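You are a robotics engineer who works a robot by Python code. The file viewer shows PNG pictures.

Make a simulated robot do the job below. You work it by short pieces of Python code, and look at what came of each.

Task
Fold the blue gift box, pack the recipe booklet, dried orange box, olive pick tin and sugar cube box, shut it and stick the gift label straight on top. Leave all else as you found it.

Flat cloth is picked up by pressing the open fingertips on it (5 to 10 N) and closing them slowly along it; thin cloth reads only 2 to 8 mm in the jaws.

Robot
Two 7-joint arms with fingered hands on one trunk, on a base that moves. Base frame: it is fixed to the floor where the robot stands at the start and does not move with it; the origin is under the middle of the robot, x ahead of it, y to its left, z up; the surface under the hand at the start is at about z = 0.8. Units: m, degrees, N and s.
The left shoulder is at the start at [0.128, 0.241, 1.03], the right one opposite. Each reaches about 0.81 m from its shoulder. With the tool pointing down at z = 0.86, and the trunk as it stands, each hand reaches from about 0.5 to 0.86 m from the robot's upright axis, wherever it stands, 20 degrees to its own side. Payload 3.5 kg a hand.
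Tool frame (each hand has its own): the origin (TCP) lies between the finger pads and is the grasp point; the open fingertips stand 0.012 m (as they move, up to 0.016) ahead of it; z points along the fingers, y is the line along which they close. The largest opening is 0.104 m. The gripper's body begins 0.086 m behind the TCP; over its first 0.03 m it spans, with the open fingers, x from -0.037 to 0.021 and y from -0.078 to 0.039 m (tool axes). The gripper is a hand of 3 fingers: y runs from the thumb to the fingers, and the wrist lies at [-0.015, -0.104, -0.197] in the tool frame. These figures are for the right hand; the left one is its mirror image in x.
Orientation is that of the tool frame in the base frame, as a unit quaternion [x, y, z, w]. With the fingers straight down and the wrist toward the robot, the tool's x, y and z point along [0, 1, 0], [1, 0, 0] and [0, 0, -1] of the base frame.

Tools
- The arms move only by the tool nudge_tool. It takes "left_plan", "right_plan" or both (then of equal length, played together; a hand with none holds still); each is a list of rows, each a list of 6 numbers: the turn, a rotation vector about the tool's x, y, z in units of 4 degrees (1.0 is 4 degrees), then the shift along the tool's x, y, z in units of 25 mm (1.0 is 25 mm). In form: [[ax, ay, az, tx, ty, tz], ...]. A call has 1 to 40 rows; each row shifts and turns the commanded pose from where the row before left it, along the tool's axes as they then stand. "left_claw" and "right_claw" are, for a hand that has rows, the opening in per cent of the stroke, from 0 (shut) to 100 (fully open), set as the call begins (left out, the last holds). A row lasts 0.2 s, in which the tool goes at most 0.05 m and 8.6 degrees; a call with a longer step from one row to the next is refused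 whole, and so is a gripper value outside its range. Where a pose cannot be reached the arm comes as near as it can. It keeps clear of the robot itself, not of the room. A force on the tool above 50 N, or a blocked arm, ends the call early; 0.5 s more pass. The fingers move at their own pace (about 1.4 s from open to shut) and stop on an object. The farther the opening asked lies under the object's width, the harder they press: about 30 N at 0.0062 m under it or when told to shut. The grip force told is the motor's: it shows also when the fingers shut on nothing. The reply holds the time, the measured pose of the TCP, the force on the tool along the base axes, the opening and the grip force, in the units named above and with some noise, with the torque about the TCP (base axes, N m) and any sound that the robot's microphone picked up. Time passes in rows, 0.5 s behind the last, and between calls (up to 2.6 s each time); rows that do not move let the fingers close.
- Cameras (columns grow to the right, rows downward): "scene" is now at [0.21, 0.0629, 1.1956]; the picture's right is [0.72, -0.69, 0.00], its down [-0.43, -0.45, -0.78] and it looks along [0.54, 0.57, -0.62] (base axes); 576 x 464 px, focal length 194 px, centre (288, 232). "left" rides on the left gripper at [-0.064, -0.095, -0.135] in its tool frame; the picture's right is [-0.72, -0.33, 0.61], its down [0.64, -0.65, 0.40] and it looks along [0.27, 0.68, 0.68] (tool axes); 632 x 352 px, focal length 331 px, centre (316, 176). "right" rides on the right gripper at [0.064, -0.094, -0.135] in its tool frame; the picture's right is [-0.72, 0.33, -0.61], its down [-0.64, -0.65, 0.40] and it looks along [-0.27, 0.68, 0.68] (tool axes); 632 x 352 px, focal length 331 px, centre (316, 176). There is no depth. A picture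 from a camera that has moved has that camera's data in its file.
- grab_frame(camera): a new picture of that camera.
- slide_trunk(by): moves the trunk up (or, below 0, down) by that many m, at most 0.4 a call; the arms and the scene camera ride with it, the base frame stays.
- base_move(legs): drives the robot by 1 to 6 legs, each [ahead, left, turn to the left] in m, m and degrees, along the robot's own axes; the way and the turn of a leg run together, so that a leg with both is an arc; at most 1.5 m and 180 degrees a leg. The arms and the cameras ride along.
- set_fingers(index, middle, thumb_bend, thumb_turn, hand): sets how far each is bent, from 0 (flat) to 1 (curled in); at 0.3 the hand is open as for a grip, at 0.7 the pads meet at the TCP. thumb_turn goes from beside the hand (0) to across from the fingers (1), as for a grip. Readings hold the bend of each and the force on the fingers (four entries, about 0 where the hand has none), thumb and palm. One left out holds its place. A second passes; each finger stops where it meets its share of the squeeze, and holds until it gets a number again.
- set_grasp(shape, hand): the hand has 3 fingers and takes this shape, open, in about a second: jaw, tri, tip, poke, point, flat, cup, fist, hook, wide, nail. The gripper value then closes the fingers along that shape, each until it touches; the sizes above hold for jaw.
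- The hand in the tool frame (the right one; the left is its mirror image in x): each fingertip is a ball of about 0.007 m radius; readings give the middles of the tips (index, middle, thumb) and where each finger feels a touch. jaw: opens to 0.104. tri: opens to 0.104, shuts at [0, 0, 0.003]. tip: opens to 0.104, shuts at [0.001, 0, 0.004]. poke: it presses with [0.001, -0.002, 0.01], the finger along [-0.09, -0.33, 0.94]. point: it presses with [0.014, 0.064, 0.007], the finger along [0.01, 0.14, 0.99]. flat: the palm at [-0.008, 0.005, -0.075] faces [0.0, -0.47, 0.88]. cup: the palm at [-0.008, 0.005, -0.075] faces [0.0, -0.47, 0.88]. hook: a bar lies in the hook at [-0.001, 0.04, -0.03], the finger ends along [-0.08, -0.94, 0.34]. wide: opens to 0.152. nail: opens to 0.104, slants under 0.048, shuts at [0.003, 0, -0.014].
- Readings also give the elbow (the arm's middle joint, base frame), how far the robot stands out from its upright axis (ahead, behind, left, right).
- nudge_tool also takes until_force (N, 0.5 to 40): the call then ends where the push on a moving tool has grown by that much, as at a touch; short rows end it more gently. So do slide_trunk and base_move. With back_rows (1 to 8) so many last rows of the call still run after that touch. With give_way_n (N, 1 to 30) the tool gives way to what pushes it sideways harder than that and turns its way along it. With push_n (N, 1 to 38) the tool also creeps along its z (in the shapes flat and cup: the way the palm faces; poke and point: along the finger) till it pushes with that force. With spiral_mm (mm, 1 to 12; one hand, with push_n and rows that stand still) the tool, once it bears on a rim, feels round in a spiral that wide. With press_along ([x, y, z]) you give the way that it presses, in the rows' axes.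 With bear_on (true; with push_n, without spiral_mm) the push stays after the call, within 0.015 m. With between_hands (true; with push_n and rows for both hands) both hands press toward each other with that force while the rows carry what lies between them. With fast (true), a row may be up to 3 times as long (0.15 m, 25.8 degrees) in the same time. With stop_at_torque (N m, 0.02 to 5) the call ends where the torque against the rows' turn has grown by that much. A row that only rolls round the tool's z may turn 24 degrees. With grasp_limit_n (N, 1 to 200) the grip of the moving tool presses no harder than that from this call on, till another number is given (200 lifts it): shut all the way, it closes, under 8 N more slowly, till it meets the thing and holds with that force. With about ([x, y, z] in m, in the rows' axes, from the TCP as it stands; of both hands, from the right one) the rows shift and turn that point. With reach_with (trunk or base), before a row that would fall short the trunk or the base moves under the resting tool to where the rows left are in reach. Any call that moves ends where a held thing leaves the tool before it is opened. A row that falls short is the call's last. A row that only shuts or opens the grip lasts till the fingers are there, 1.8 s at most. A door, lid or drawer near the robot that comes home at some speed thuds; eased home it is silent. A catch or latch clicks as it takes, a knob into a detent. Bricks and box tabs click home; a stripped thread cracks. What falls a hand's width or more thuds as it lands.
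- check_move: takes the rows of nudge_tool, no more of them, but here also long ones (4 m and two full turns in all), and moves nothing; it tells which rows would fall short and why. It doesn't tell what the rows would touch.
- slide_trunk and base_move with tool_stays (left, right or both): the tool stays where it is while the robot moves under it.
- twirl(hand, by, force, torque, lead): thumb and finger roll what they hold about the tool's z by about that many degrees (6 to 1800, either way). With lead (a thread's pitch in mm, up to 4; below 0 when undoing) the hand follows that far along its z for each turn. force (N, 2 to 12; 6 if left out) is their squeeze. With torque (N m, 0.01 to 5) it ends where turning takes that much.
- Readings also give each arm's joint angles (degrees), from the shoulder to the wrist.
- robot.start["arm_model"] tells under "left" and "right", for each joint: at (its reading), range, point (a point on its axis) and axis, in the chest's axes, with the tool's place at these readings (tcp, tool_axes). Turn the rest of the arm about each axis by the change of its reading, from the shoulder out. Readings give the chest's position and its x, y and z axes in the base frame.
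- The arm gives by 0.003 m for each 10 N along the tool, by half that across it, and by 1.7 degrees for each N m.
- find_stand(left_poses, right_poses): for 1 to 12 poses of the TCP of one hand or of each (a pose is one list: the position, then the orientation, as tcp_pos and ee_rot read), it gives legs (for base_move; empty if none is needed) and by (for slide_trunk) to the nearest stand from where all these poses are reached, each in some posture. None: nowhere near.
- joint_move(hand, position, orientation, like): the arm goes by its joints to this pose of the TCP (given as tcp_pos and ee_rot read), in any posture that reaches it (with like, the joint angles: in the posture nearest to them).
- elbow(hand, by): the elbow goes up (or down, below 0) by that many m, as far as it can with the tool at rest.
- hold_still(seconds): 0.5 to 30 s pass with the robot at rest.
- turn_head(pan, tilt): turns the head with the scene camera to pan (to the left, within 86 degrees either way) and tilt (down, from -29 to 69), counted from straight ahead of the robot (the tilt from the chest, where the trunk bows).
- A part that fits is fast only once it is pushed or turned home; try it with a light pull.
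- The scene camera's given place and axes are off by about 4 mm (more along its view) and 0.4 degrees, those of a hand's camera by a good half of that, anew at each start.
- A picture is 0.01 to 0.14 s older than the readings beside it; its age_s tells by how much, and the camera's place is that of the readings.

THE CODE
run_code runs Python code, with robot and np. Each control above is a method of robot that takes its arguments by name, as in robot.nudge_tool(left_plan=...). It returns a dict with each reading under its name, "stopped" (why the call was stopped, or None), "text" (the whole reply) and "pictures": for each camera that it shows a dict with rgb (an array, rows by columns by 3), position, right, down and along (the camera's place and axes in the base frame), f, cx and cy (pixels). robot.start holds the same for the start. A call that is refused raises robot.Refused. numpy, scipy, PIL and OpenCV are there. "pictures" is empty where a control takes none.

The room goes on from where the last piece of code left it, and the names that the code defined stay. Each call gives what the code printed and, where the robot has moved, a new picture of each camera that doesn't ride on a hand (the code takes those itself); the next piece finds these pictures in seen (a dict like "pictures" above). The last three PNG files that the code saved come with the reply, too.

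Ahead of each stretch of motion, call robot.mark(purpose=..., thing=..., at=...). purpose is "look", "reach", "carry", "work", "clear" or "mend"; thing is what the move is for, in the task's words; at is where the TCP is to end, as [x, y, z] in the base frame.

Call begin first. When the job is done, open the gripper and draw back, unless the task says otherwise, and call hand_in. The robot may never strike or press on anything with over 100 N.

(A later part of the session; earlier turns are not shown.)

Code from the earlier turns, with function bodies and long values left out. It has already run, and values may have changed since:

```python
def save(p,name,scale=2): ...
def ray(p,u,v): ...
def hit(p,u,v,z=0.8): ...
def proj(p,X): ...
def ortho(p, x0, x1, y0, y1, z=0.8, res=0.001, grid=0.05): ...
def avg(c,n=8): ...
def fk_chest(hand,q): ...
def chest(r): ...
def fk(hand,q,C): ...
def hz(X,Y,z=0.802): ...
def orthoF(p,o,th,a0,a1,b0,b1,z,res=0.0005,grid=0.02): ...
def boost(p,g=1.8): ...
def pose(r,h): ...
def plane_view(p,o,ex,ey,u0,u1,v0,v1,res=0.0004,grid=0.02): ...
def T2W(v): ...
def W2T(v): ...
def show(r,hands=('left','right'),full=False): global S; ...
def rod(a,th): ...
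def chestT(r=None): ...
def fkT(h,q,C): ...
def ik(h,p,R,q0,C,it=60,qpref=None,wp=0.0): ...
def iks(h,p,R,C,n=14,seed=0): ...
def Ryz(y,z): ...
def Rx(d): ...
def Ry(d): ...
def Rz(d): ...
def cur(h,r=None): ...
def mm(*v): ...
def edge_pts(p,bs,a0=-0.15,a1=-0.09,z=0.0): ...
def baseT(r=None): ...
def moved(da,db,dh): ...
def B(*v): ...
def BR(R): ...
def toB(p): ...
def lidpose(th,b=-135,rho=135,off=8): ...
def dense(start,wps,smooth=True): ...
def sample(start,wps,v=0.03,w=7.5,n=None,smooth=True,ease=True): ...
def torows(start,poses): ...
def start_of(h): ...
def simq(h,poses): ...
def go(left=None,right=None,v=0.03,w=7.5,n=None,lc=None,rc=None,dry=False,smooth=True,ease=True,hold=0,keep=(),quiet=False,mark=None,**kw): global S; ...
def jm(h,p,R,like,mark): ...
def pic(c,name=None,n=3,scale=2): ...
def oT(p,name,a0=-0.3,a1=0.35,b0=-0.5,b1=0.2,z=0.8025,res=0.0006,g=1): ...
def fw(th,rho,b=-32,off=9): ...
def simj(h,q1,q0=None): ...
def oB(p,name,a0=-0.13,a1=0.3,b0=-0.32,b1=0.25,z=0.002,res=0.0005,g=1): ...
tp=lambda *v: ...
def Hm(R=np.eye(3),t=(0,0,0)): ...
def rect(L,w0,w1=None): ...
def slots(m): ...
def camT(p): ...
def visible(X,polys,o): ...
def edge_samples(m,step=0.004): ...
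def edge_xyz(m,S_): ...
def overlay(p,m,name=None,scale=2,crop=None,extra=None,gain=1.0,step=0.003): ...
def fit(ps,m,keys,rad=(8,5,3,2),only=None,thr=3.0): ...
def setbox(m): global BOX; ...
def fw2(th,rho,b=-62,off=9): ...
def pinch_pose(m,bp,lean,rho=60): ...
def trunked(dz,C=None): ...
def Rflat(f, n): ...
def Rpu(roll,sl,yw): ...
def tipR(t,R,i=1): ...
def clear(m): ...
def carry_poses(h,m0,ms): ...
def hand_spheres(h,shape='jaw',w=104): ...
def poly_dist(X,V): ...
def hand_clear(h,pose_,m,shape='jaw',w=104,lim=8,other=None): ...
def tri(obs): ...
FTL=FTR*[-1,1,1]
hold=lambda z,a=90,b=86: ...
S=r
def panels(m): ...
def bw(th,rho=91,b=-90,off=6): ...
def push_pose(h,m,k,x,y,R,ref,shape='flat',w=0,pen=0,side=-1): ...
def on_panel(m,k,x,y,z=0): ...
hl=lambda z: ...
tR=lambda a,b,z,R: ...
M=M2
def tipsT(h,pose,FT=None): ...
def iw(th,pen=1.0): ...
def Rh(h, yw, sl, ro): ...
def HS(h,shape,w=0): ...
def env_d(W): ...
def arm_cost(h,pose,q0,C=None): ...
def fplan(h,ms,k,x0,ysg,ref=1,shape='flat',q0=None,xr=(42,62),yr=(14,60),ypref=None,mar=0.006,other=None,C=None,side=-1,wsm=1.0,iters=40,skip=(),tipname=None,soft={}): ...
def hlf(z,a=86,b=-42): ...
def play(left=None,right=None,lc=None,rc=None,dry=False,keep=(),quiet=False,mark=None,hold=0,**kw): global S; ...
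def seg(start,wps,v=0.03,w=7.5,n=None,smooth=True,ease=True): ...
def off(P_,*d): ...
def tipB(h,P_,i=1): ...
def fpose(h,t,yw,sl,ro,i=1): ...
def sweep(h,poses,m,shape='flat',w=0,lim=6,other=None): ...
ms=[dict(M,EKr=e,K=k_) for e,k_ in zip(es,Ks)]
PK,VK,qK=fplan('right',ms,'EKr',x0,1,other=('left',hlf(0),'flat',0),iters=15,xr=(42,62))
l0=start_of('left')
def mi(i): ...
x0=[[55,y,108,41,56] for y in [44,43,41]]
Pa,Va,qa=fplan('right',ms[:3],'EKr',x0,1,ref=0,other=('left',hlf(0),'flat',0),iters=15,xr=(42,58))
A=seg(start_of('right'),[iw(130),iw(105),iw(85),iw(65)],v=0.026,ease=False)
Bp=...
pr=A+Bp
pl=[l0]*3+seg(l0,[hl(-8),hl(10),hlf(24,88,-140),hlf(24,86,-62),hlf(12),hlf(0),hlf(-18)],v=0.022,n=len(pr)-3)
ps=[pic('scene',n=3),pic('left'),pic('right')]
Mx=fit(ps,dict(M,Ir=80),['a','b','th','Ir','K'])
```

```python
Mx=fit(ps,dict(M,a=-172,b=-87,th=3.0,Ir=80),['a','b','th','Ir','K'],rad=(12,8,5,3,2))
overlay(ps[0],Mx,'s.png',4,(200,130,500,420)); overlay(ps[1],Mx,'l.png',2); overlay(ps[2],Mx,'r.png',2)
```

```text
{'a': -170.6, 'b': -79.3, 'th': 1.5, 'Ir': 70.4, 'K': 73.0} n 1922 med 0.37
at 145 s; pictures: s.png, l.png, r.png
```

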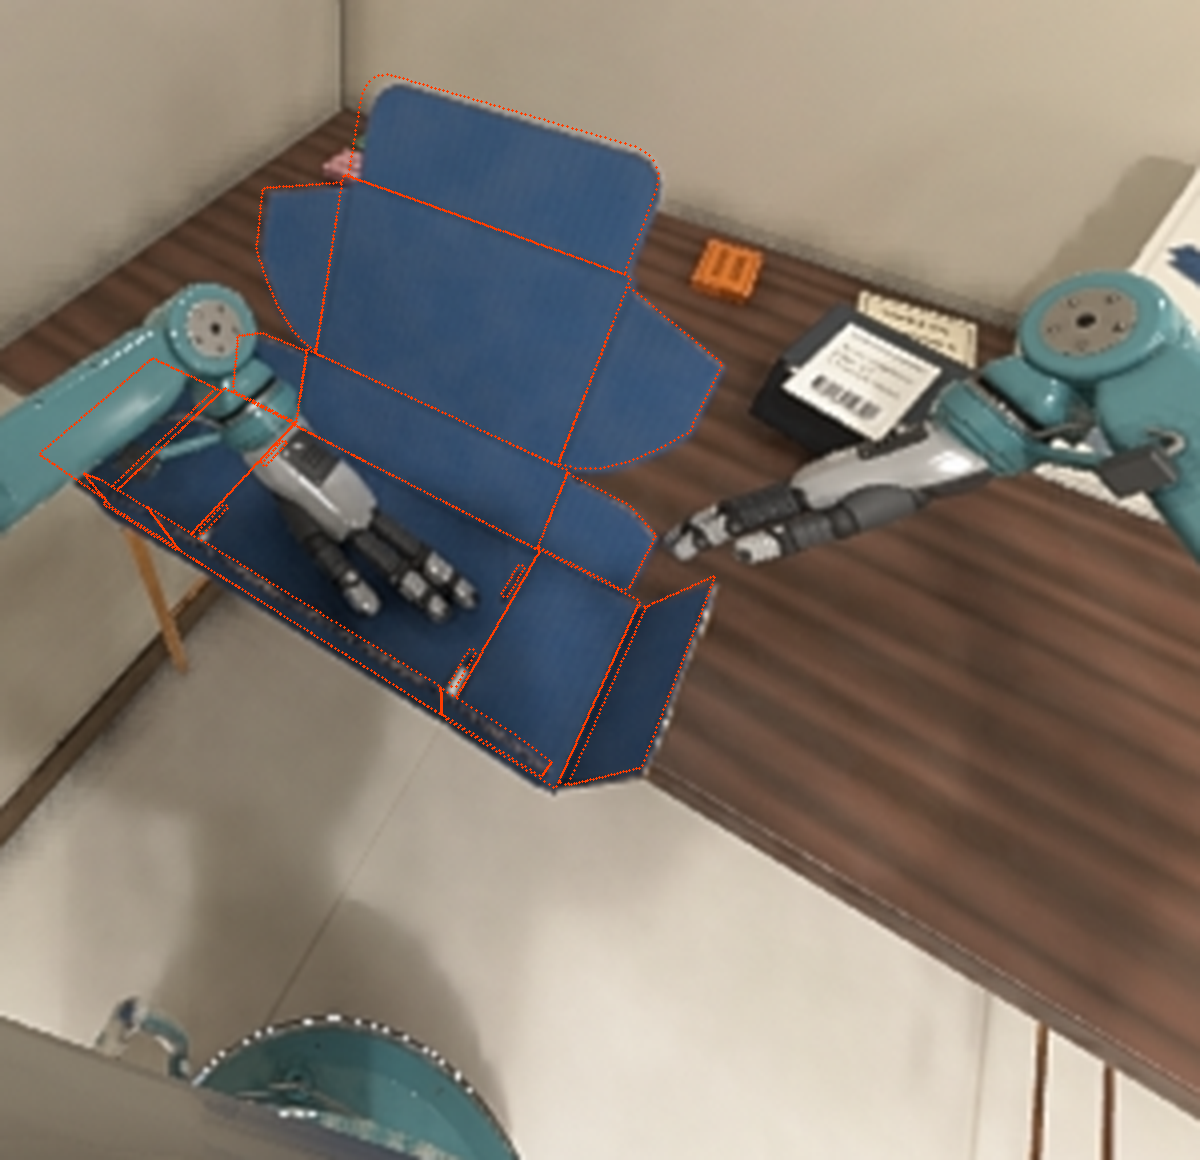

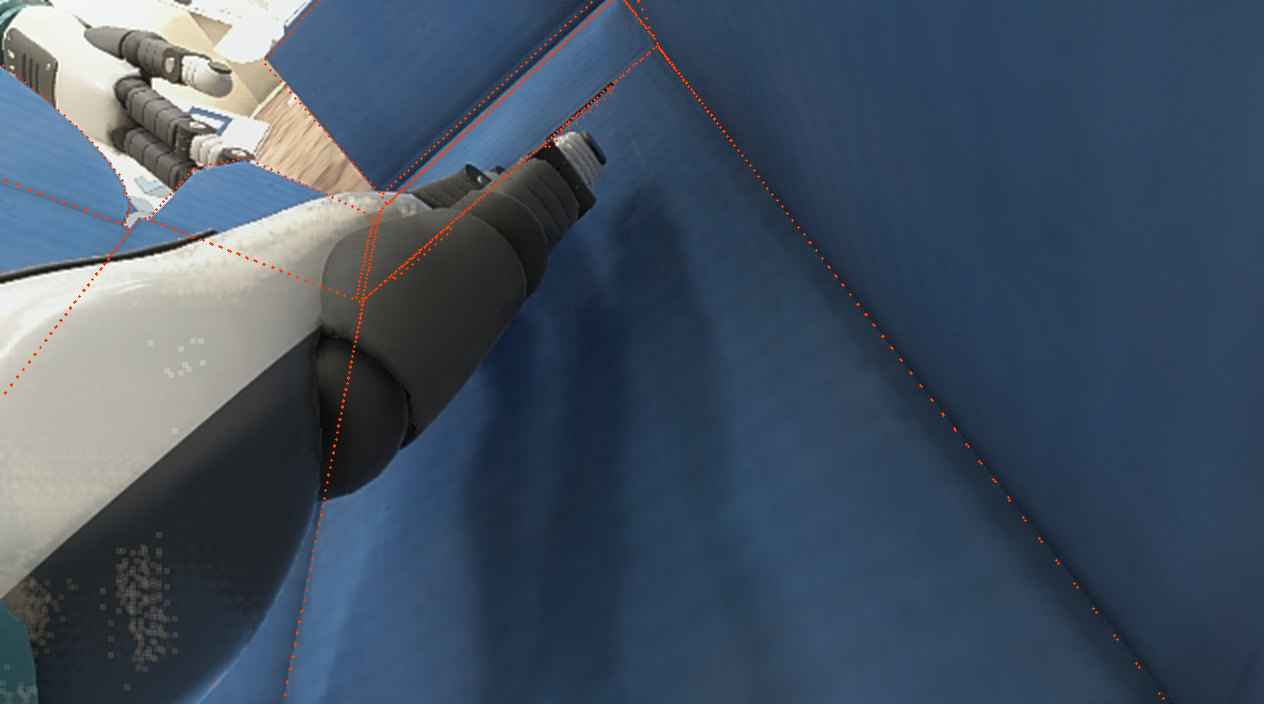

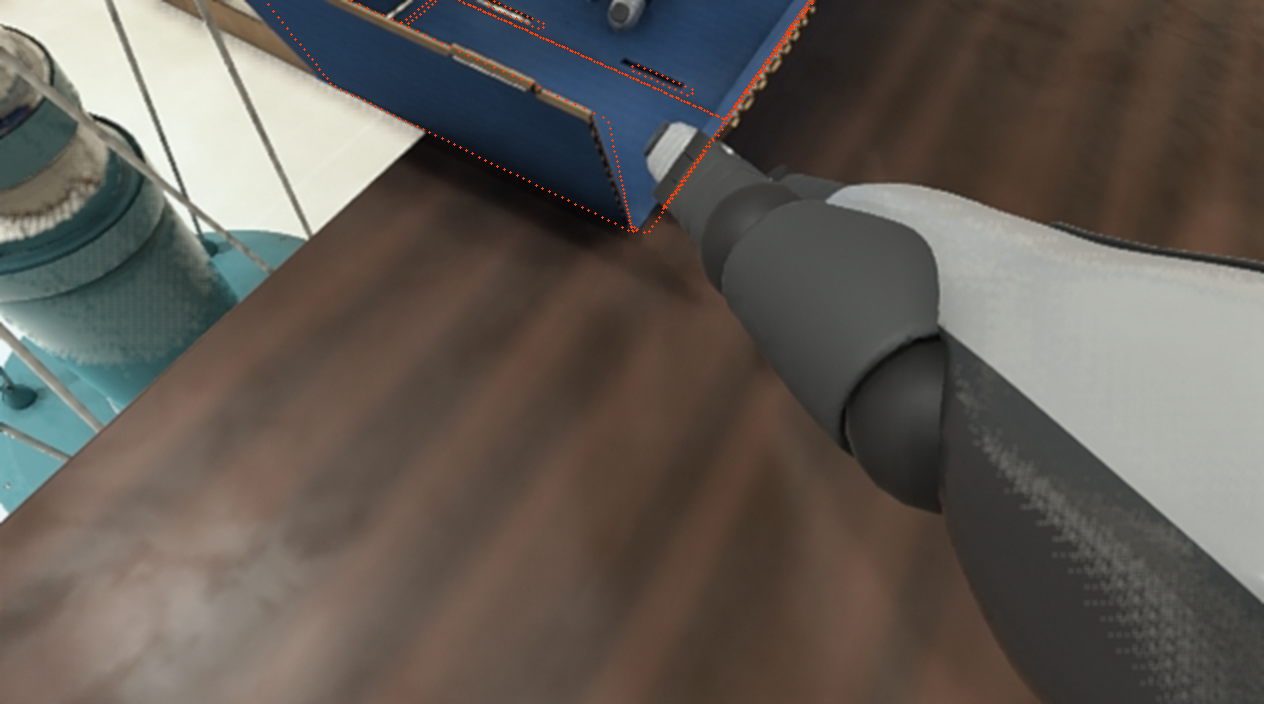

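```python
M=dict(Mx); M['K']=73.5; setbox(M)
Lp=cur('left')
es=[0,15,35,60,90,115,138]; Ks=[73.5,88,86,80,74,70,67]
ms=[dict(M,EKr=e,K=k_) for e,k_ in zip(es,Ks)]
x0=[[55,y,108,41,56] for y in [42,42,40]]
Pa,Va,qa=fplan('right',ms[:3],'EKr',x0,1,ref=0,other=('left',Lp,'flat',0),iters=15,xr=(42,58))
x0=[[53,y,109,39,62] for y in [28,25,23,22]]
Pb,Vb,qb=fplan('right',ms[3:],'EKr',x0,1,ref=1,other=('left',Lp,'flat',0),iters=15,xr=(42,56),q0=qa[-1])
for m_ in ms: print(hand_clear('left',Lp,m_,'flat',0,6).keys()-hand_clear('left',Lp,M,'flat',0,6).keys())
pr=seg(start_of('right'),[off(Pa[0],10,-8,0),off(Pa[0],3,0,0)],v=0.02,ease=False); sweep('right',pr,M)
pr+=seg(pr[-1],Pa+Pb[:1],v=0.012)
r=play(right=pr,keep=('right',),mark=('work','blue gift box: fold right back ear'))
ps=[pic('scene',n=3),pic('left'),pic('right')]
Mx=fit(ps,dict(M,EKr=60,K=80),['a','b','th','Ir','K','EKr'],rad=(12,8,5,3,2))
overlay(ps[0],Mx,'s.png',4,(200,130,500,420)); overlay(ps[1],Mx,'l.png',2); overlay(ps[2],Mx,'r.png',2)
```

```text
cost 0.1
[ 55.  42. 112.  37.  53.] q [ 72.  31. -69.  60. 103. -87. -40.] {'index-EKr': 2, 'indextip-EKr': 0}
[ 55.  42. 112.  37.  53.] q [ 73.  36. -74.  71. 106. -83. -35.] {'index-EKr': 6, 'indextip-EKr': 0}
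[ 55.  41. 112.  37.  53.] q [ 73.  38. -76.  77. 106. -80. -31.] {'indextip-EKr': 0}
cost 0.2
[ 54.  27. 114.  34.  67.] q [ 71.  41. -75.  87. 102. -74. -40.] {'indextip-EKr': 2, 'middletip-EKr': 0}
[ 53.  25. 114.  35.  67.] q [ 72.  38. -76.  87. 101. -74. -35.] {'middle-EKr': 7, 'middletip-EKr': 0}
[ 53.  24. 114.  35.  66.] q [ 73.  33. -76.  84. 100. -74. -33.] {'middle-EKr': 5, 'middletip-EKr': 0}
[ 53.  23. 113.  35.  66.] q [ 74.  29. -76.  77. 100. -75. -35.] {'middle-EKr': 4, 'middletip-EKr': 0}
set()
set()
set()
set()
set()
set()
set()
right 2 [ 184. -269.   37.] {'index-EKr': 5, 'indextip-EKr': 3}
t 148.3 stopped: None
right T [ -35.5 -332.1   39.3] y [-0.25  0.96 -0.14] z [-0.29 -0.21 -0.93] F [ 0.7 -1.3  0.6] w 0.096 gf 0.0 ff [0.0, 1.2, 0.0, 0.0, 0.0, 0.0]
   q [53.2, 32.8, -45.2, 87.2, 84.6, -92.2, -38.0] elbowT [-114. -602.  193.] tipsT [[-62.8, -235.5, 53.8], [-46.8, -224.2, 38.5], [-73.3, -276.5, 88.3]]
   * left_touch [[-0.0109, 0.0939, -0.0167], [0.0108, 0.1068, -0.0172], None]
   * right_touch [None, [-0.0056, 0.1137, -0.0179], None]
   * right joints allow a turn about the tool's z of [220.0, -110.0]
{'a': -173.9, 'b': -79.4, 'th': 2.1, 'Ir': 69.5, 'K': 87.7, 'EKr': 59.8} n 1736 med 0.31
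at 148 s; pictures: scene, s.png, l.png, r.png
```

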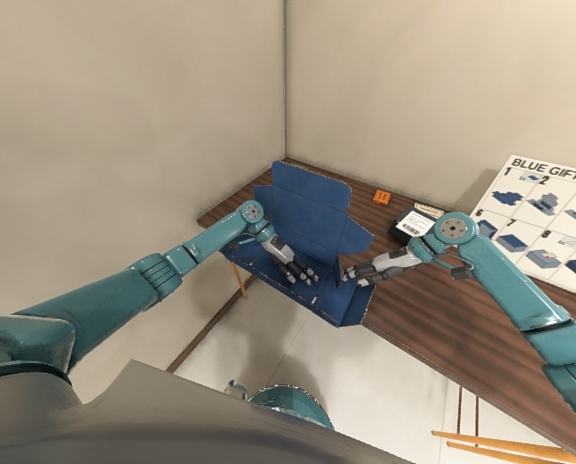

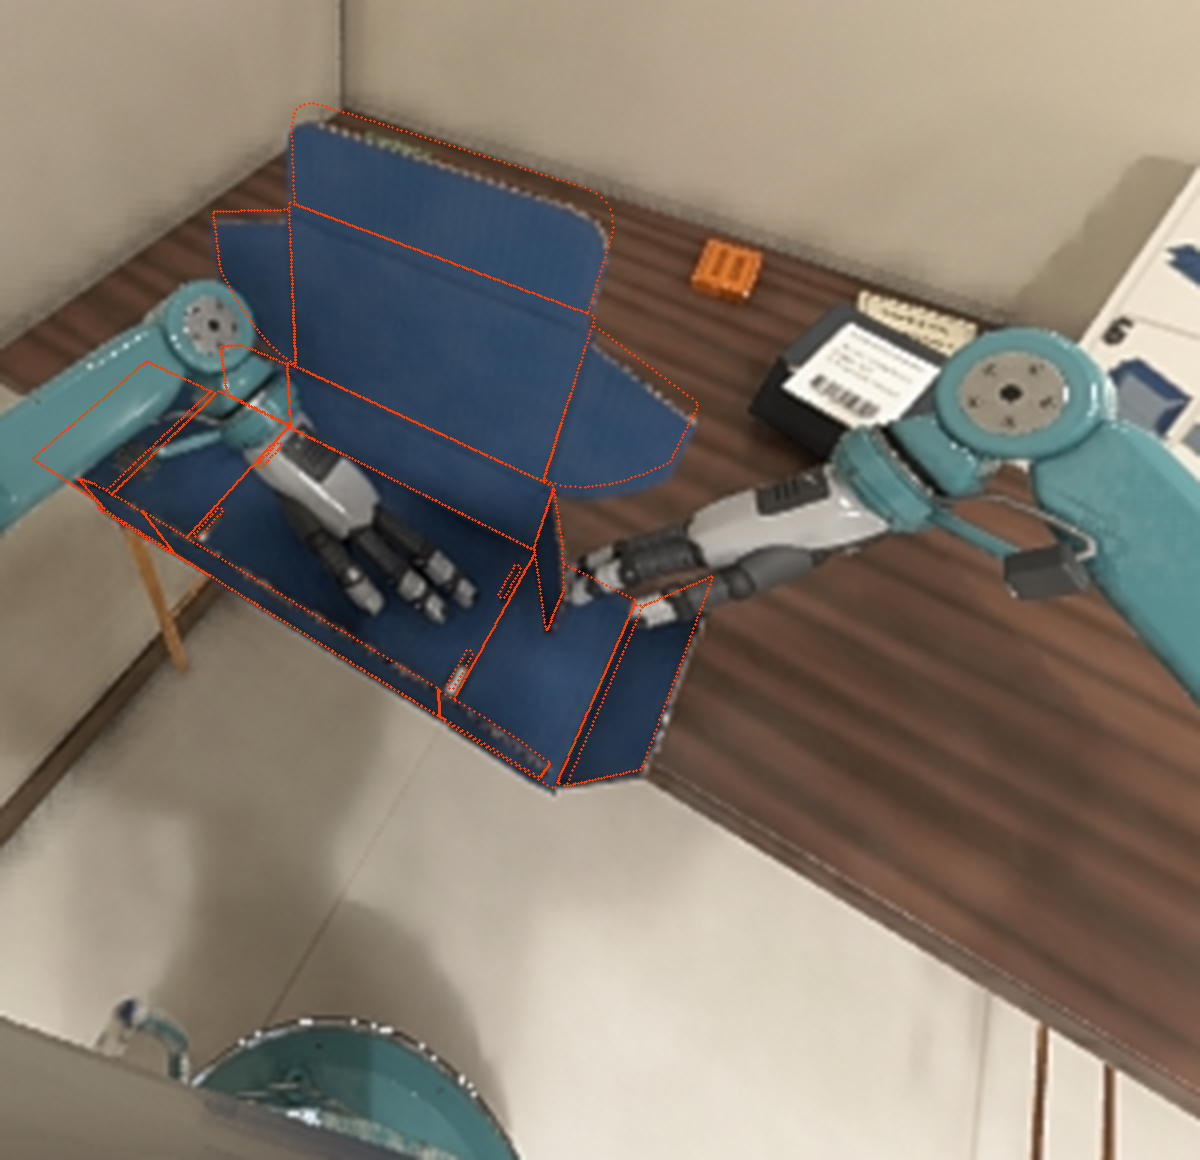

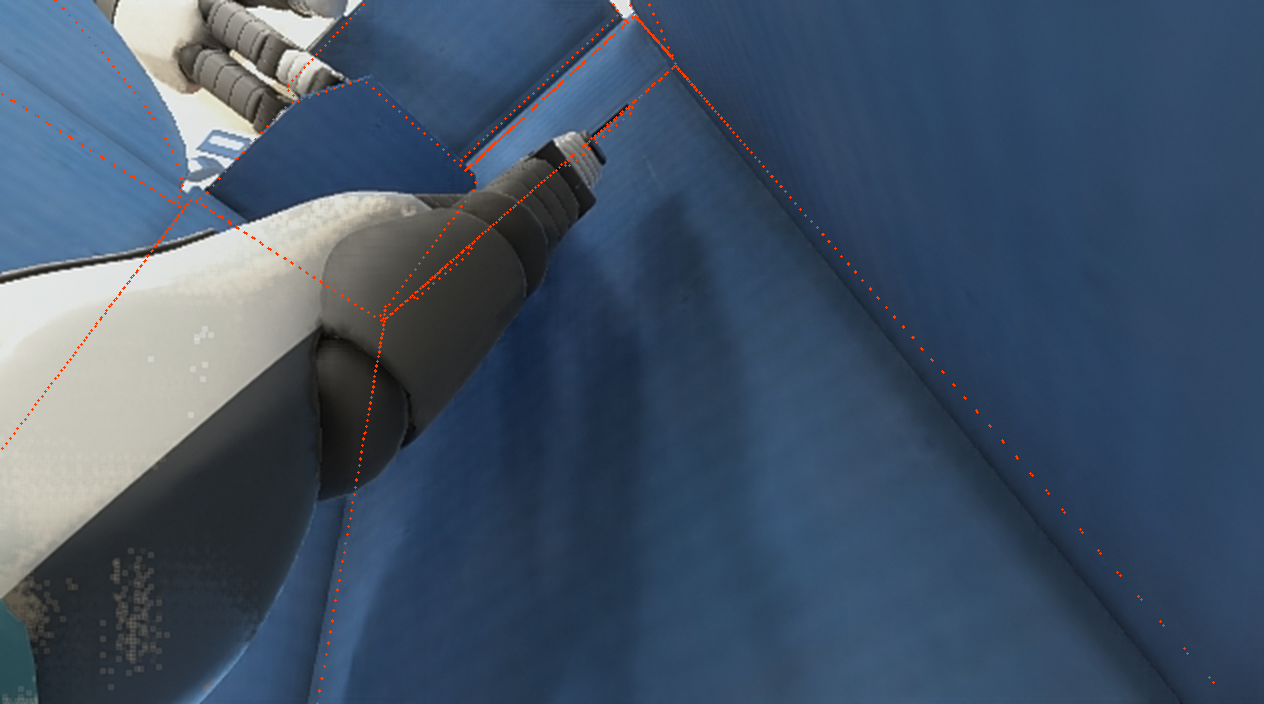

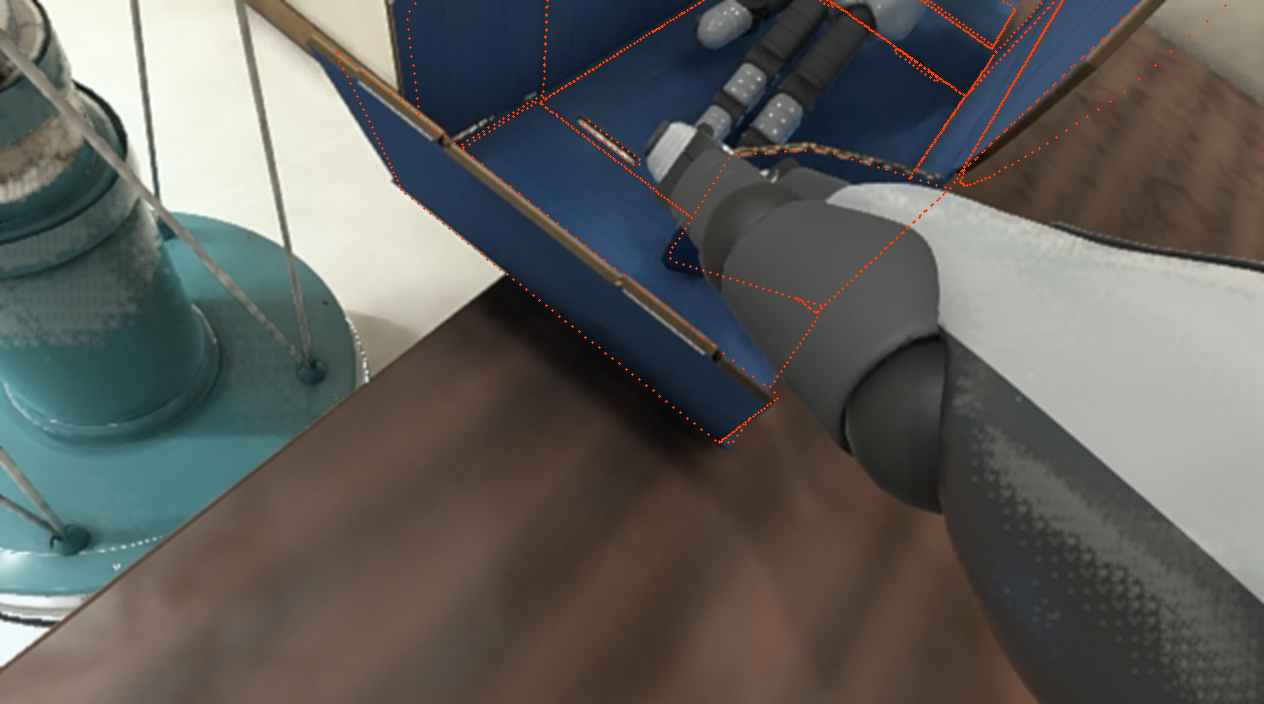

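```python
show(S)
Lp=cur('left')
es=[75,90,115,138]; Ks=[80,74,70,68]
ms=[dict(M,EKr=e,K=k_) for e,k_ in zip(es,Ks)]
x0=[[53,y,113,35,66] for y in [35,34,33,32]]
Pb,Vb,qb=fplan('right',ms,'EKr',x0,1,ref=1,other=('left',Lp,'flat',0),iters=15,xr=(42,56))
pr=seg(start_of('right'),Pb,v=0.013)
r=play(right=pr,keep=('right',),mark=('work','blue gift box: fold right back ear'))
show(r,('left',))
ps=[pic('scene',n=3),pic('left'),pic('right')]
Mx=fit(ps,dict(M,EKr=135,K=72),['a','b','th','Ir','K','EKr'],rad=(12,8,5,3,2))
overlay(ps[0],Mx,'s.png',4,(200,130,500,420)); overlay(ps[1],Mx,'l.png',2); overlay(ps[2],Mx,'r.png',2)
```

```text
t 148.3 stopped: None
left T [-104.2  -67.6  -29.4] y [ 0.09 -0.98  0.16] z [-0.05 -0.17 -0.98] F [-0.  -3.4 20.3] w 0.0 gf 0.1 ff [3.8, 16.9, 0.0, 0.0, 0.0, 0.1]
   q [47.1, 23.0, -40.5, 70.7, 85.6, -85.7, -78.8] elbowT [-367.   80.  167.] tipsT [[-104.7, -158.0, 8.7], [-82.0, -167.8, 7.0], [-135.7, -119.1, 28.9]]
right T [ -35.5 -332.1   39.3] y [-0.25  0.96 -0.14] z [-0.29 -0.21 -0.93] F [ 0.7 -1.3  0.6] w 0.096 gf 0.0 ff [0.0, 1.2, 0.0, 0.0, 0.0, 0.0]
   q [53.2, 32.8, -45.2, 87.2, 84.6, -92.2, -38.0] elbowT [-114. -602.  193.] tipsT [[-62.8, -235.5, 53.8], [-46.8, -224.2, 38.5], [-73.3, -276.5, 88.3]]
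   * left_touch [[-0.0109, 0.0939, -0.0167], [0.0108, 0.1068, -0.0172], None]
   * right_touch [None, [-0.0056, 0.1137, -0.0179], None]
   * right joints allow a turn about the tool's z of [220.0, -110.0]
cost 0.0
[ 53.  34. 113.  35.  66.] q [ 65.  38. -64.  89.  95. -81. -33.] {'indextip-EKr': 7, 'middletip-EKr': 0}
[ 53.  34. 113.  35.  66.] q [ 69.  37. -70.  88.  98. -78. -32.] {'middle-EKr': 7, 'middletip-EKr': 0}
[ 53.  33. 113.  35.  66.] q [ 72.  33. -73.  84.  99. -76. -32.] {'middle-EKr': 6, 'middletip-EKr': 0}
[ 53.  33. 113.  35.  66.] q [ 74.  29. -74.  78. 100. -76. -34.] {'middle-EKr': 4, 'middletip-EKr': 0}
t 150.4 stopped: None
right T [ -29.4 -265.2   52.6] y [-0.23  0.96 -0.15] z [-0.29 -0.22 -0.93] F [-0.9 -0.6  0.4] w 0.096 gf 0.0 ff [0.0, 0.7, 0.1, 0.1, 0.0, 0.1]
   q [59.6, 22.1, -48.2, 78.1, 81.1, -92.1, -33.7] elbowT [ -99. -541.  206.] tipsT [[-53.6, -169.7, 64.9], [-38.0, -153.4, 53.5], [-65.8, -207.9, 100.8]]
   * left_touch [None, [0.0109, 0.1059, -0.017], None]
   * right_touch [None, [-0.014, 0.1169, -0.0219], None]
   * right joints allow a turn about the tool's z of [190.0, -50.0]
t 150.4 stopped: None
left T [-104.1  -67.9  -29.1] y [ 0.09 -0.98  0.16] z [-0.05 -0.17 -0.98] F [ 0.2 -4.3 20.3] w 0.0961 gf 0.1 ff [0.0, 20.2, 0.0, 0.1, 0.0, 0.0]
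   q [47.1, 23.0, -40.5, 70.8, 85.6, -85.6, -78.8] elbowT [-367.   80.  167.] tipsT [[-105.8, -159.2, 12.4], [-81.8, -168.7, 7.1], [-135.9, -119.4, 29.1]]
   * left_touch [None, [0.0109, 0.1059, -0.017], None]
   * right_touch [None, [-0.014, 0.1169, -0.0219], None]
   * right joints allow a turn about the tool's z of [190.0, -50.0]
{'a': -171.6, 'b': -77.7, 'th': 1.4, 'Ir': 65.7, 'K': 67.4, 'EKr': 119.1} n 2000 med 0.41
at 150 s; pictures: scene, s.png, l.png, r.png
```

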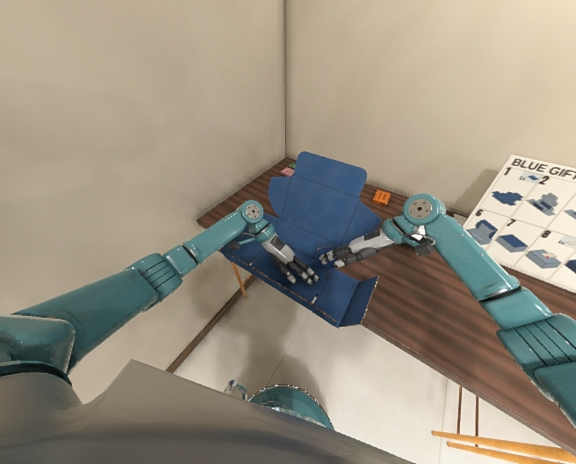

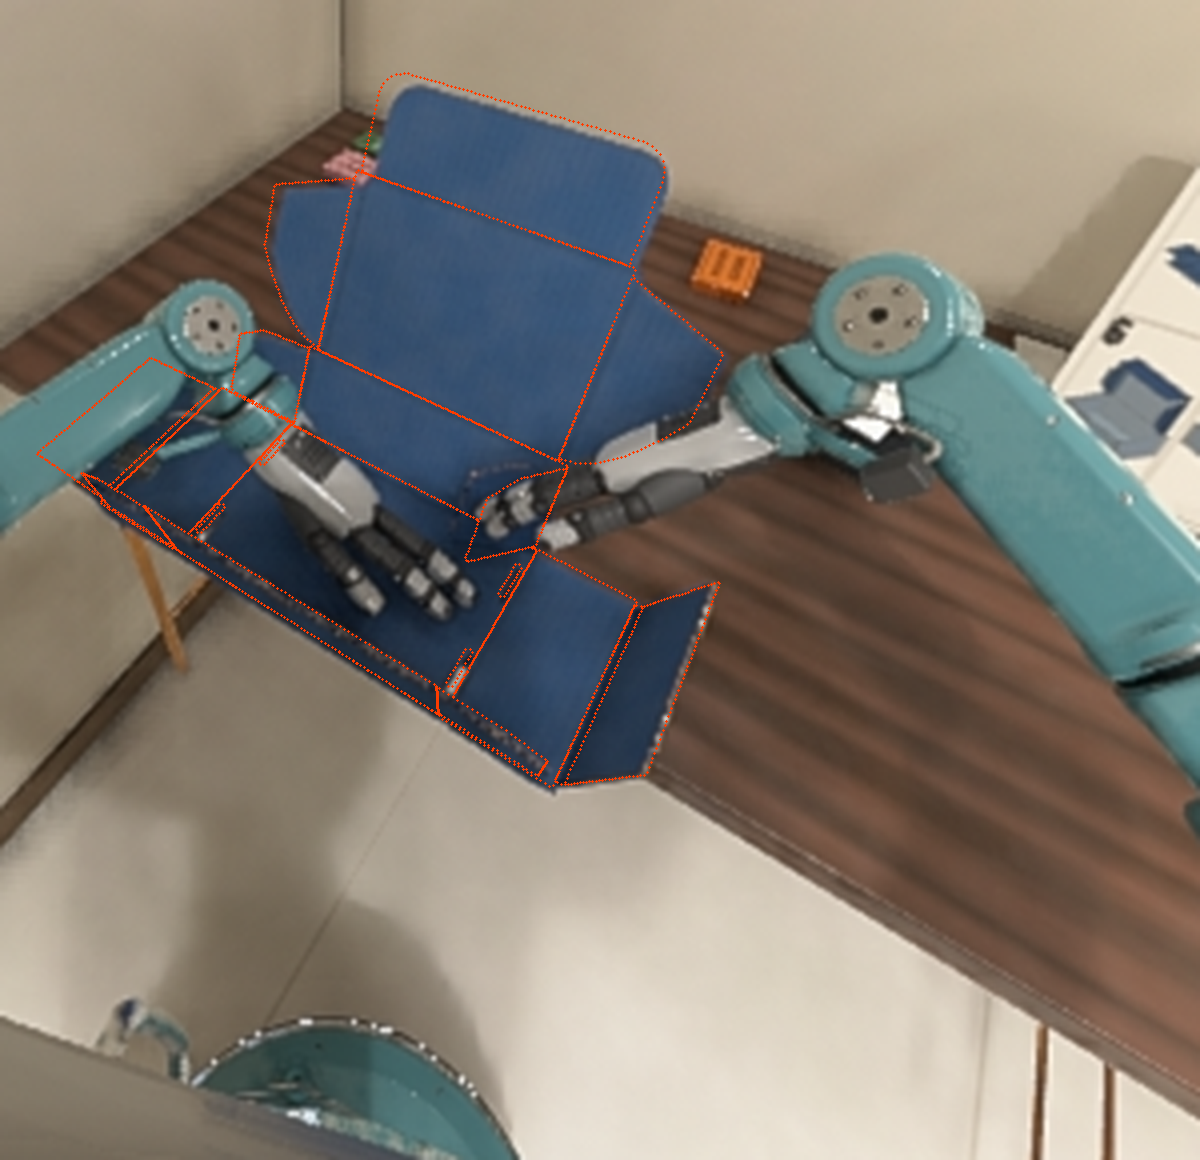

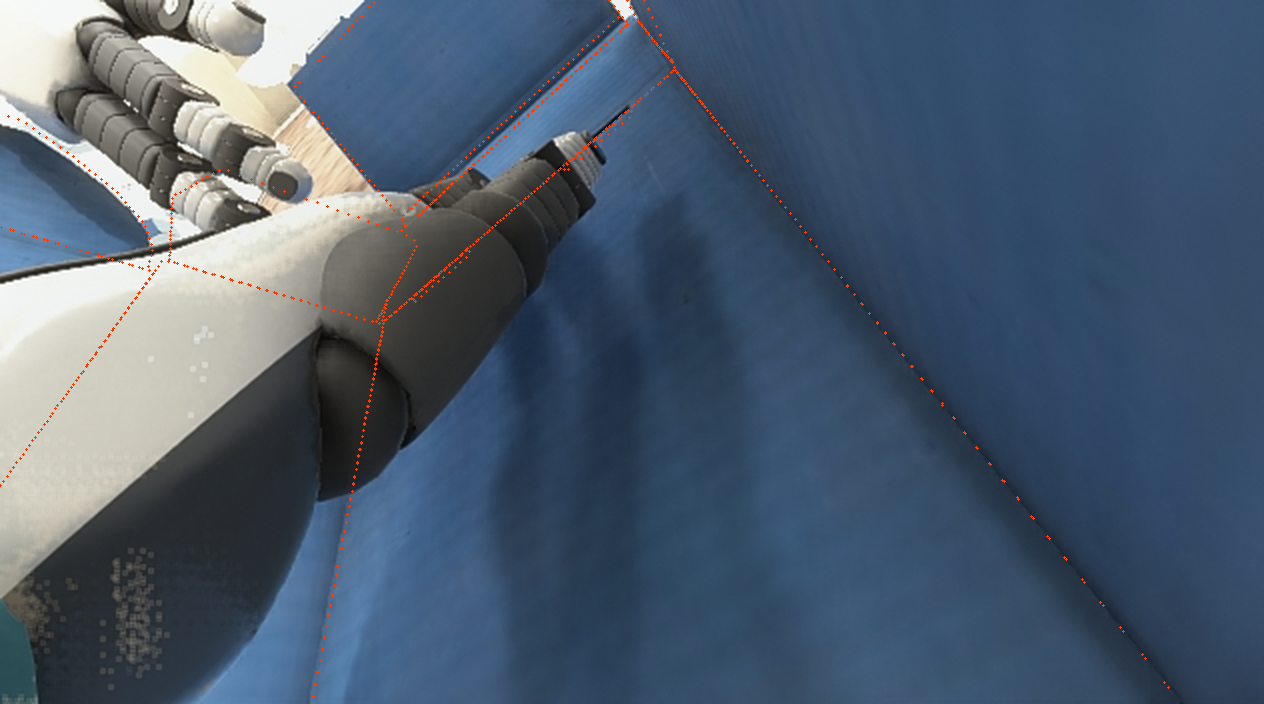

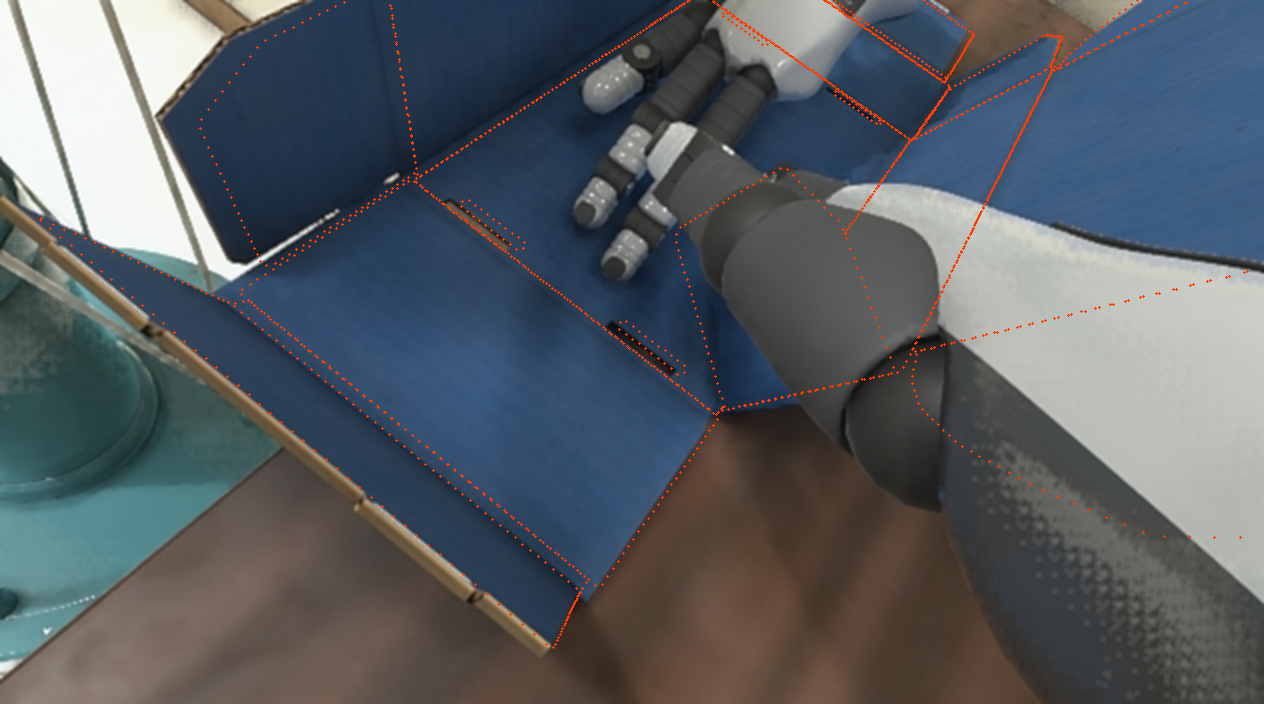

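```python
Mx=fit(ps,dict(M,EKr=138,K=68,F=70),['a','b','th','Ir','K','F'],rad=(10,6,4,2))
Mf=fit(ps[2:],dict(Mx),['F'],rad=(10,6,4,2),only=['EFr'])
overlay(ps[0],Mx,'s.png',4,(200,130,500,420)); overlay(ps[2],Mx,'r.png',2)
M=dict(Mx,EKr=74,K=73); setbox(M)
es=[0,15,35,60,90,115,138]; Fs=[70,82,80,76,72,68,65]
ms=[dict(M,EFr=e,F=k_) for e,k_ in zip(es,Fs)]
LH=hlf(0,84,-28)
for yw0,yw1,sl,ro in [(35,65,10,5),(45,65,35,40),(50,70,45,70)]:
    x0=[[52,y,yw,sl,ro] for y,yw in zip([25,25,25,25,25,25,25],np.interp(es,[0,50,138],[yw0,yw0,yw1]))]
    print('---'); fplan('right',ms,'EFr',x0,-1,ref=1,other=('left',LH,'flat',0),iters=12,xr=(42,58))
```

```text
{'a': -171.5, 'b': -77.7, 'th': 1.5, 'Ir': 65.7, 'K': 66.9, 'F': 67.2} n 2031 med 0.38
{'F': 69.8} n 18 med 0.73
---
cost 3.6
[54. 24. 46.  3. 10.] q [ -9.  47. -59. 121.  59.  18.  32.] {'index-EFr': 6, 'indextip-EFr': 2, 'middle-EFr': 5, 'middletip-EFr': 0}
[53. 25. 44.  7.  7.] q [-20.  40. -42. 126.  67.   5.  26.] {'indextip-EFr': 6, 'middletip-EFr': 0}
[52. 25. 42.  9.  6.] q [-25.  30. -32. 127.  61.  -7.  30.] {'indextip-EFr': 4, 'middletip-EFr': 0, 'middle-Ir': 6}
[52. 25. 41. 10.  5.] q [-25.  24. -28. 128.  55. -15.  35.] {'indextip-EFr': 3, 'middletip-EFr': 0, 'middle-Ir': 6}
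[51. 25. 46. 11.  5.] q [-19.  23. -29. 127.  53. -21.  39.] {'indextip-EFr': 3, 'middletip-EFr': 0, 'palm-Ir': 6}
[52. 25. 56. 10.  5.] q [ -5.  33. -37. 124.  67. -21.  37.] {'indextip-EFr': 5, 'middletip-EFr': 0, 'palm-Ir': 6}
[52. 25. 64. 10.  5.] q [  4.  37. -45. 119.  84. -21.  25.] {'indextip-EFr': 7, 'middletip-EFr': 0, 'palm-Ir': 7}
---
cost 19.0
[47. 19. 49. 14. 34.] q [-18.  42. -42. 136.   3. -25.  70.] {'indextip-EFr': 6, 'middle-EFr': 2, 'middletip-EFr': 0}
[47. 19. 52. 15. 33.] q [-12.  46. -43. 136.  14. -26.  67.] {'middle-EFr': 6, 'middletip-EFr': 0}
[45. 23. 53. 15. 32.] q [ -7.  47. -43. 136.  18. -27.  67.] {'indextip-EFr': 6, 'middletip-EFr': 0, 'middle-Ir': 6}
[44. 28. 51. 13. 29.] q [ -4.  46. -46. 134.  12. -24.  76.] {'indextip-EFr': 2, 'middletip-EFr': 0, 'middle-Ir': 6, 'palm-Ir': 6}
[44. 34. 52. 12. 17.] q [ -6.  39. -40. 131.  35. -23.  61.] {'indextip-EFr': 1, 'middletip-EFr': 0, 'palm-Ir': 6}
[50. 32. 66. 20. 14.] q [ 21.  48. -54. 129.  59. -30.  62.] {'indextip-EFr': 2, 'middletip-EFr': 0, 'palm-Ir': 5}
[50. 28. 69. 21. 16.] q [ 23.  44. -56. 127.  59. -34.  59.] {'indextip-EFr': 2, 'middletip-EFr': 0}
---
cost 77.3
[ 59.  61.  40.  61. 104.] q [  76.   17.  -86.  139.   69. -110.   83.] {'middle-EFr': 0, 'middletip-EFr': -2}
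[ 53.  37.  43.  56. 102.] q [  81.   23.  -94.  139.   61. -100.   80.] {'middle-EFr': 1, 'middletip-EFr': 0}
[53. 28. 55. 53. 91.] q [ 81.  33. -95. 138.  58. -88.  68.] {'middle-EFr': 1, 'middletip-EFr': 0}
[53. 26. 69. 47. 81.] q [ 80.  43. -95. 136.  57. -72.  52.] {'middle-EFr': 3, 'middletip-EFr': 0}
[53. 25. 83. 37. 74.] q [ 78.  48. -95. 129.  64. -54.  32.] {'indextip-EFr': 3, 'middletip-EFr': 0}
[53. 25. 97. 28. 68.] q [ 76.  48. -94. 117.  86. -43.  -1.] {'indextip-EFr': 2, 'middletip-EFr': 0}
[ 53.  25. 109.  21.  64.] q [ 67.  42. -84. 103. 105. -51. -28.] {'indextip-EFr': 2, 'middletip-EFr': 0}
at 150 s; pictures: s.png, r.png
```

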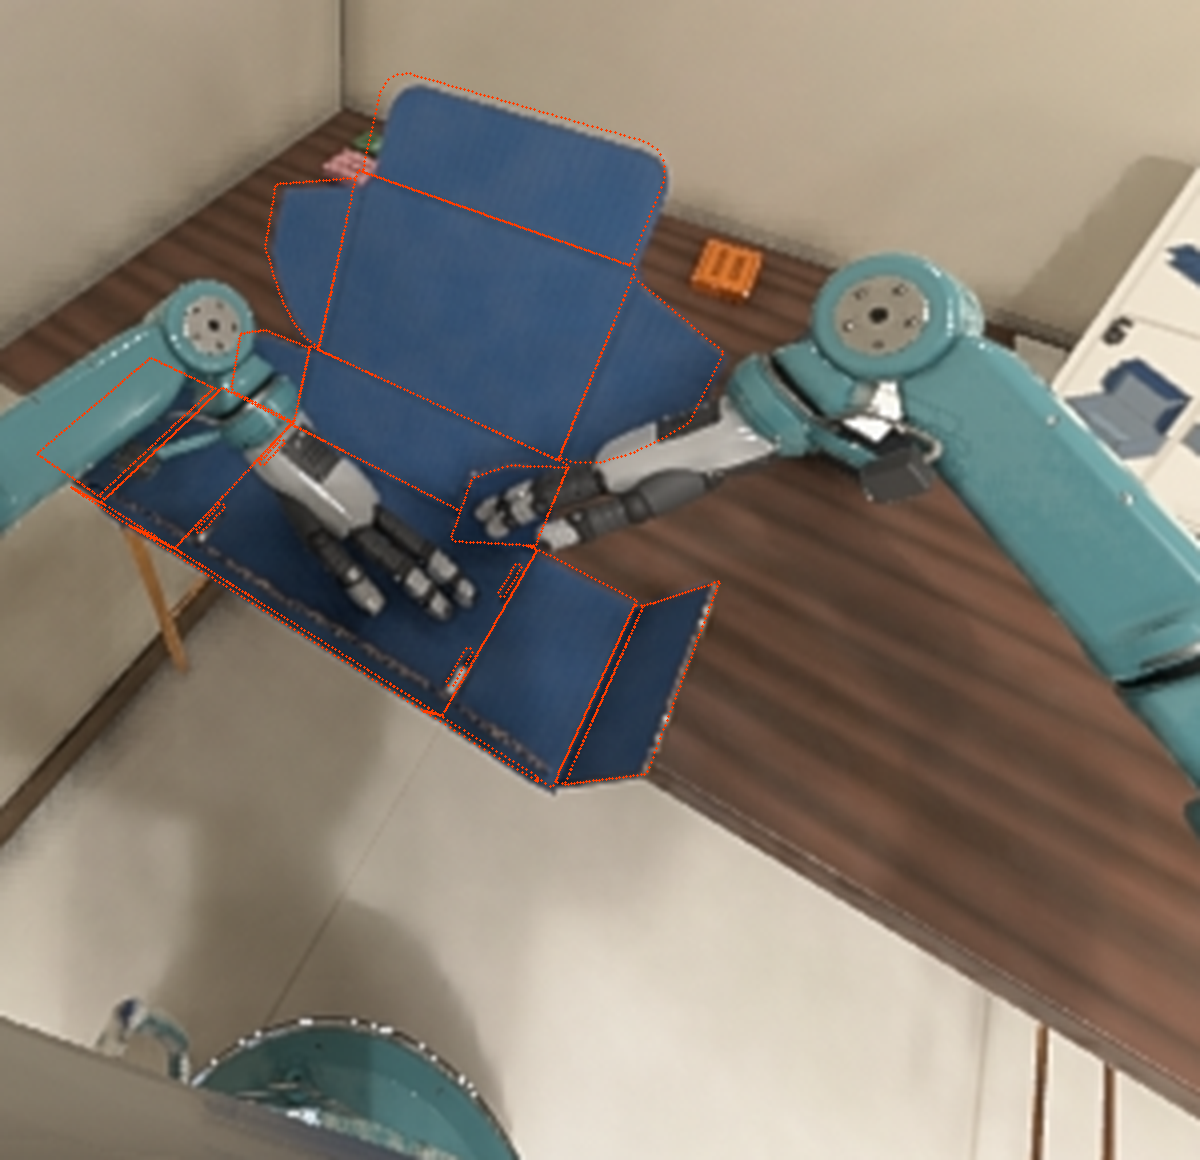

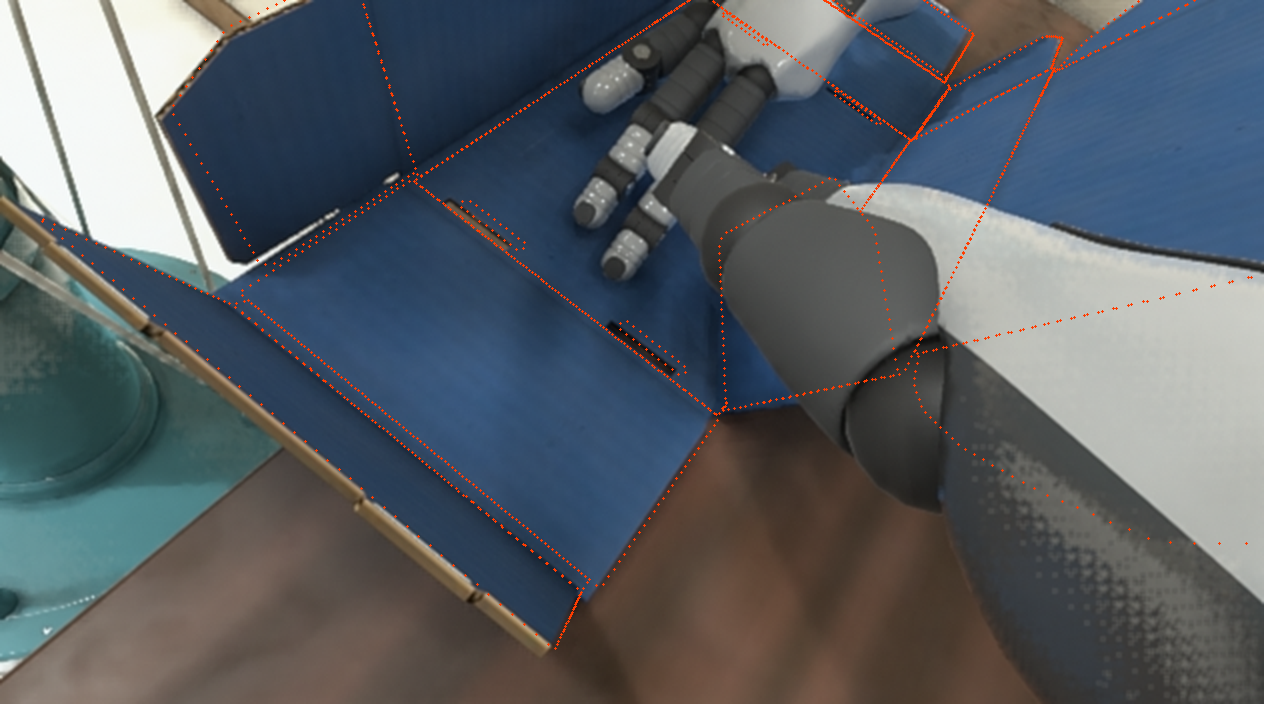

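```python
M.update(F=76,b=-79.0,Ir=67); setbox(M)
es=[0,15,35,60,90,115,138]; Fs=[76,87,86,82,76,72,69]
msF=[dict(M,EFr=e,F=k_) for e,k_ in zip(es,Fs)]
x0=[[52,25,yw,9,5] for yw in [47,45,43,42,46,56,64]]
PF,VF,qF=fplan('right',msF,'EFr',x0,-1,ref=1,other=('left',LH,'flat',0),iters=12,xr=(42,58),q0=[-10,25,0,120,70,-50,10])
print([tipB('right',p).tolist() for p in PF])
r0=start_of('right')
A=seg(r0,[Pb[2],Pb[1],off(Pb[0],-2,-8,4)],v=0.024,ease=False)
Bp=seg(A[-1],[fpose('right',(95,-170,85),105,30,55),fpose('right',(55,-190,122),88,20,36),fpose('right',(-25,-200,118),68,10,18),fpose('right',(-50,-190,60),54,6,8),off(PF[0],-14,-4,2)],v=0.03,w=7)
pr=A+Bp; n=len(pr)
l0=start_of('left'); lb=toB(l0[0]+l0[1]@FTL[1]); print('left cmd tip',lb,n)
def lp(a,b,z): return B(a,b,z)-l0[1]@FTL[1],l0[1]
pl=[l0]+seg(l0,[lp(lb[0],lb[1]-3,12)],n=8,ease=False)+[lp(lb[0],lb[1]-3,z) for z in (22,36)]
pl+=seg(pl[-1],[lp(lb[0]-1,lb[1]+12,46),lp(85,-36,46),lp(84,-26,34),lp(84,-26,12)],n=7,ease=False)+[lp(84,-26,2),lp(84,-26,-8)]
print(len(pl),len(pr))
pr+=[pr[-1]]*(len(pl)-len(pr))
sweep('right',pr,lambda i:dict(M,EKr=np.interp(i,[-1,len(A)-1],[135,72])),other=lambda i:('left',pl[min(i,len(pl)-1)],'flat',0))
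sweep('left',pl[8:],M,lim=10)
play(left=pl,right=pr,dry=True)
```

```text
cost 3.1
[52. 25. 46.  8.  7.] q [-37.  19. -19. 126.  92. -26. -11.] {'index-EFr': 6, 'indextip-EFr': 2, 'middle-EFr': 5, 'middletip-EFr': 0}
[51. 25. 44.  9.  6.] q [-32.  25. -25. 127.  87. -16.  -0.] {'middletip-EFr': 0}
[50. 25. 41. 10.  6.] q [-29.  24. -26. 127.  70. -14.  17.] {'indextip-EFr': 6, 'middletip-EFr': 0, 'middle-Ir': 6}
[49. 26. 40. 10.  6.] q [-27.  18. -25. 127.  58. -19.  28.] {'indextip-EFr': 4, 'middletip-EFr': 0, 'middle-Ir': 6}
[50. 26. 44. 10.  6.] q [-21.  19. -27. 126.  56. -23.  33.] {'indextip-EFr': 3, 'middletip-EFr': 0, 'palm-Ir': 6}
[51. 25. 53.  9.  5.] q [ -9.  29. -34. 123.  69. -21.  30.] {'indextip-EFr': 4, 'middletip-EFr': 0, 'palm-Ir': 6}
[51. 24. 62.  8.  5.] q [ -1.  32. -39. 118.  87. -24.  17.] {'indextip-EFr': 6, 'middletip-EFr': 0, 'palm-Ir': 6}
[[-14.0, -168.0, 23.0], [4.0, -168.0, 26.0], [20.0, -162.0, 28.0], [35.0, -148.0, 32.0], [42.0, -125.0, 38.0], [39.0, -102.0, 40.0], [29.0, -84.0, 38.0]]
left cmd tip [ 85.096 -86.18  -18.   ] 21
20 21
right 0 [ 124. -208.   54.] {'middle-EKr': 4, 'middletip-EKr': -1}
right 1 [ 120. -230.   52.] {'middletip-EKr': 2}
right 2 [ 117. -252.   52.] {'middletip-EKr': 3}
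left 0 [ 66.  12. -12.] {'indextip-base': 8, 'middletip-base': 3, 'middletip-table': 5}
left 9 [ 65.  76. -12.] {'indextip-base': 8, 'middletip-base': 3, 'middletip-table': 5}
left 10 [ 65.  76. -22.] {'index-base': 8, 'indextip-base': -2, 'middle-base': 4, 'middletip-base': -7, 'index-table': 10, 'indextip-table': 0, 'middle-table': 6, 'middletip-table': -5}
left 11 [ 65.  76. -32.] {'index-base': -2, 'indextip-base': -7, 'middle-base': -6, 'middletip-base': -6, 'index-table': 0, 'indextip-table': -10, 'middle-table': -4, 'middletip-table': -15}
left model: err 0.0000 q [ 51.  27. -41.  65.  86. -89. -84.] elbow [-367.  100.  182.] wrist [-89. 121. 155.]
right model: err 0.0132 q [-38.  22. -22. 127.  97. -21. -16.] elbow [-494. -695.  160.] wrist [-330. -490.   65.]
CHECK 21 rows: right hand would fall short: row 16 (row 16: joint 4 at its end (1 is at the shoulder); short by 0.011 m and 3.0 degrees; another posture of the arm reaches the last pose; with reach_with the robot looks for a place from which the rows are in reach)
left fingertips at the last pose, as now bent (base frame): [[0.202, 0.411, 0.802], [0.226, 0.403, 0.796], [0.169, 0.447, 0.823]]
right fingertips at the last pose, as now bent (base frame): [[0.124, 0.243, 0.851], [0.135, 0.247, 0.829], [0.096, 0.213, 0.885]]
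at 150 s; pictures: scene
```

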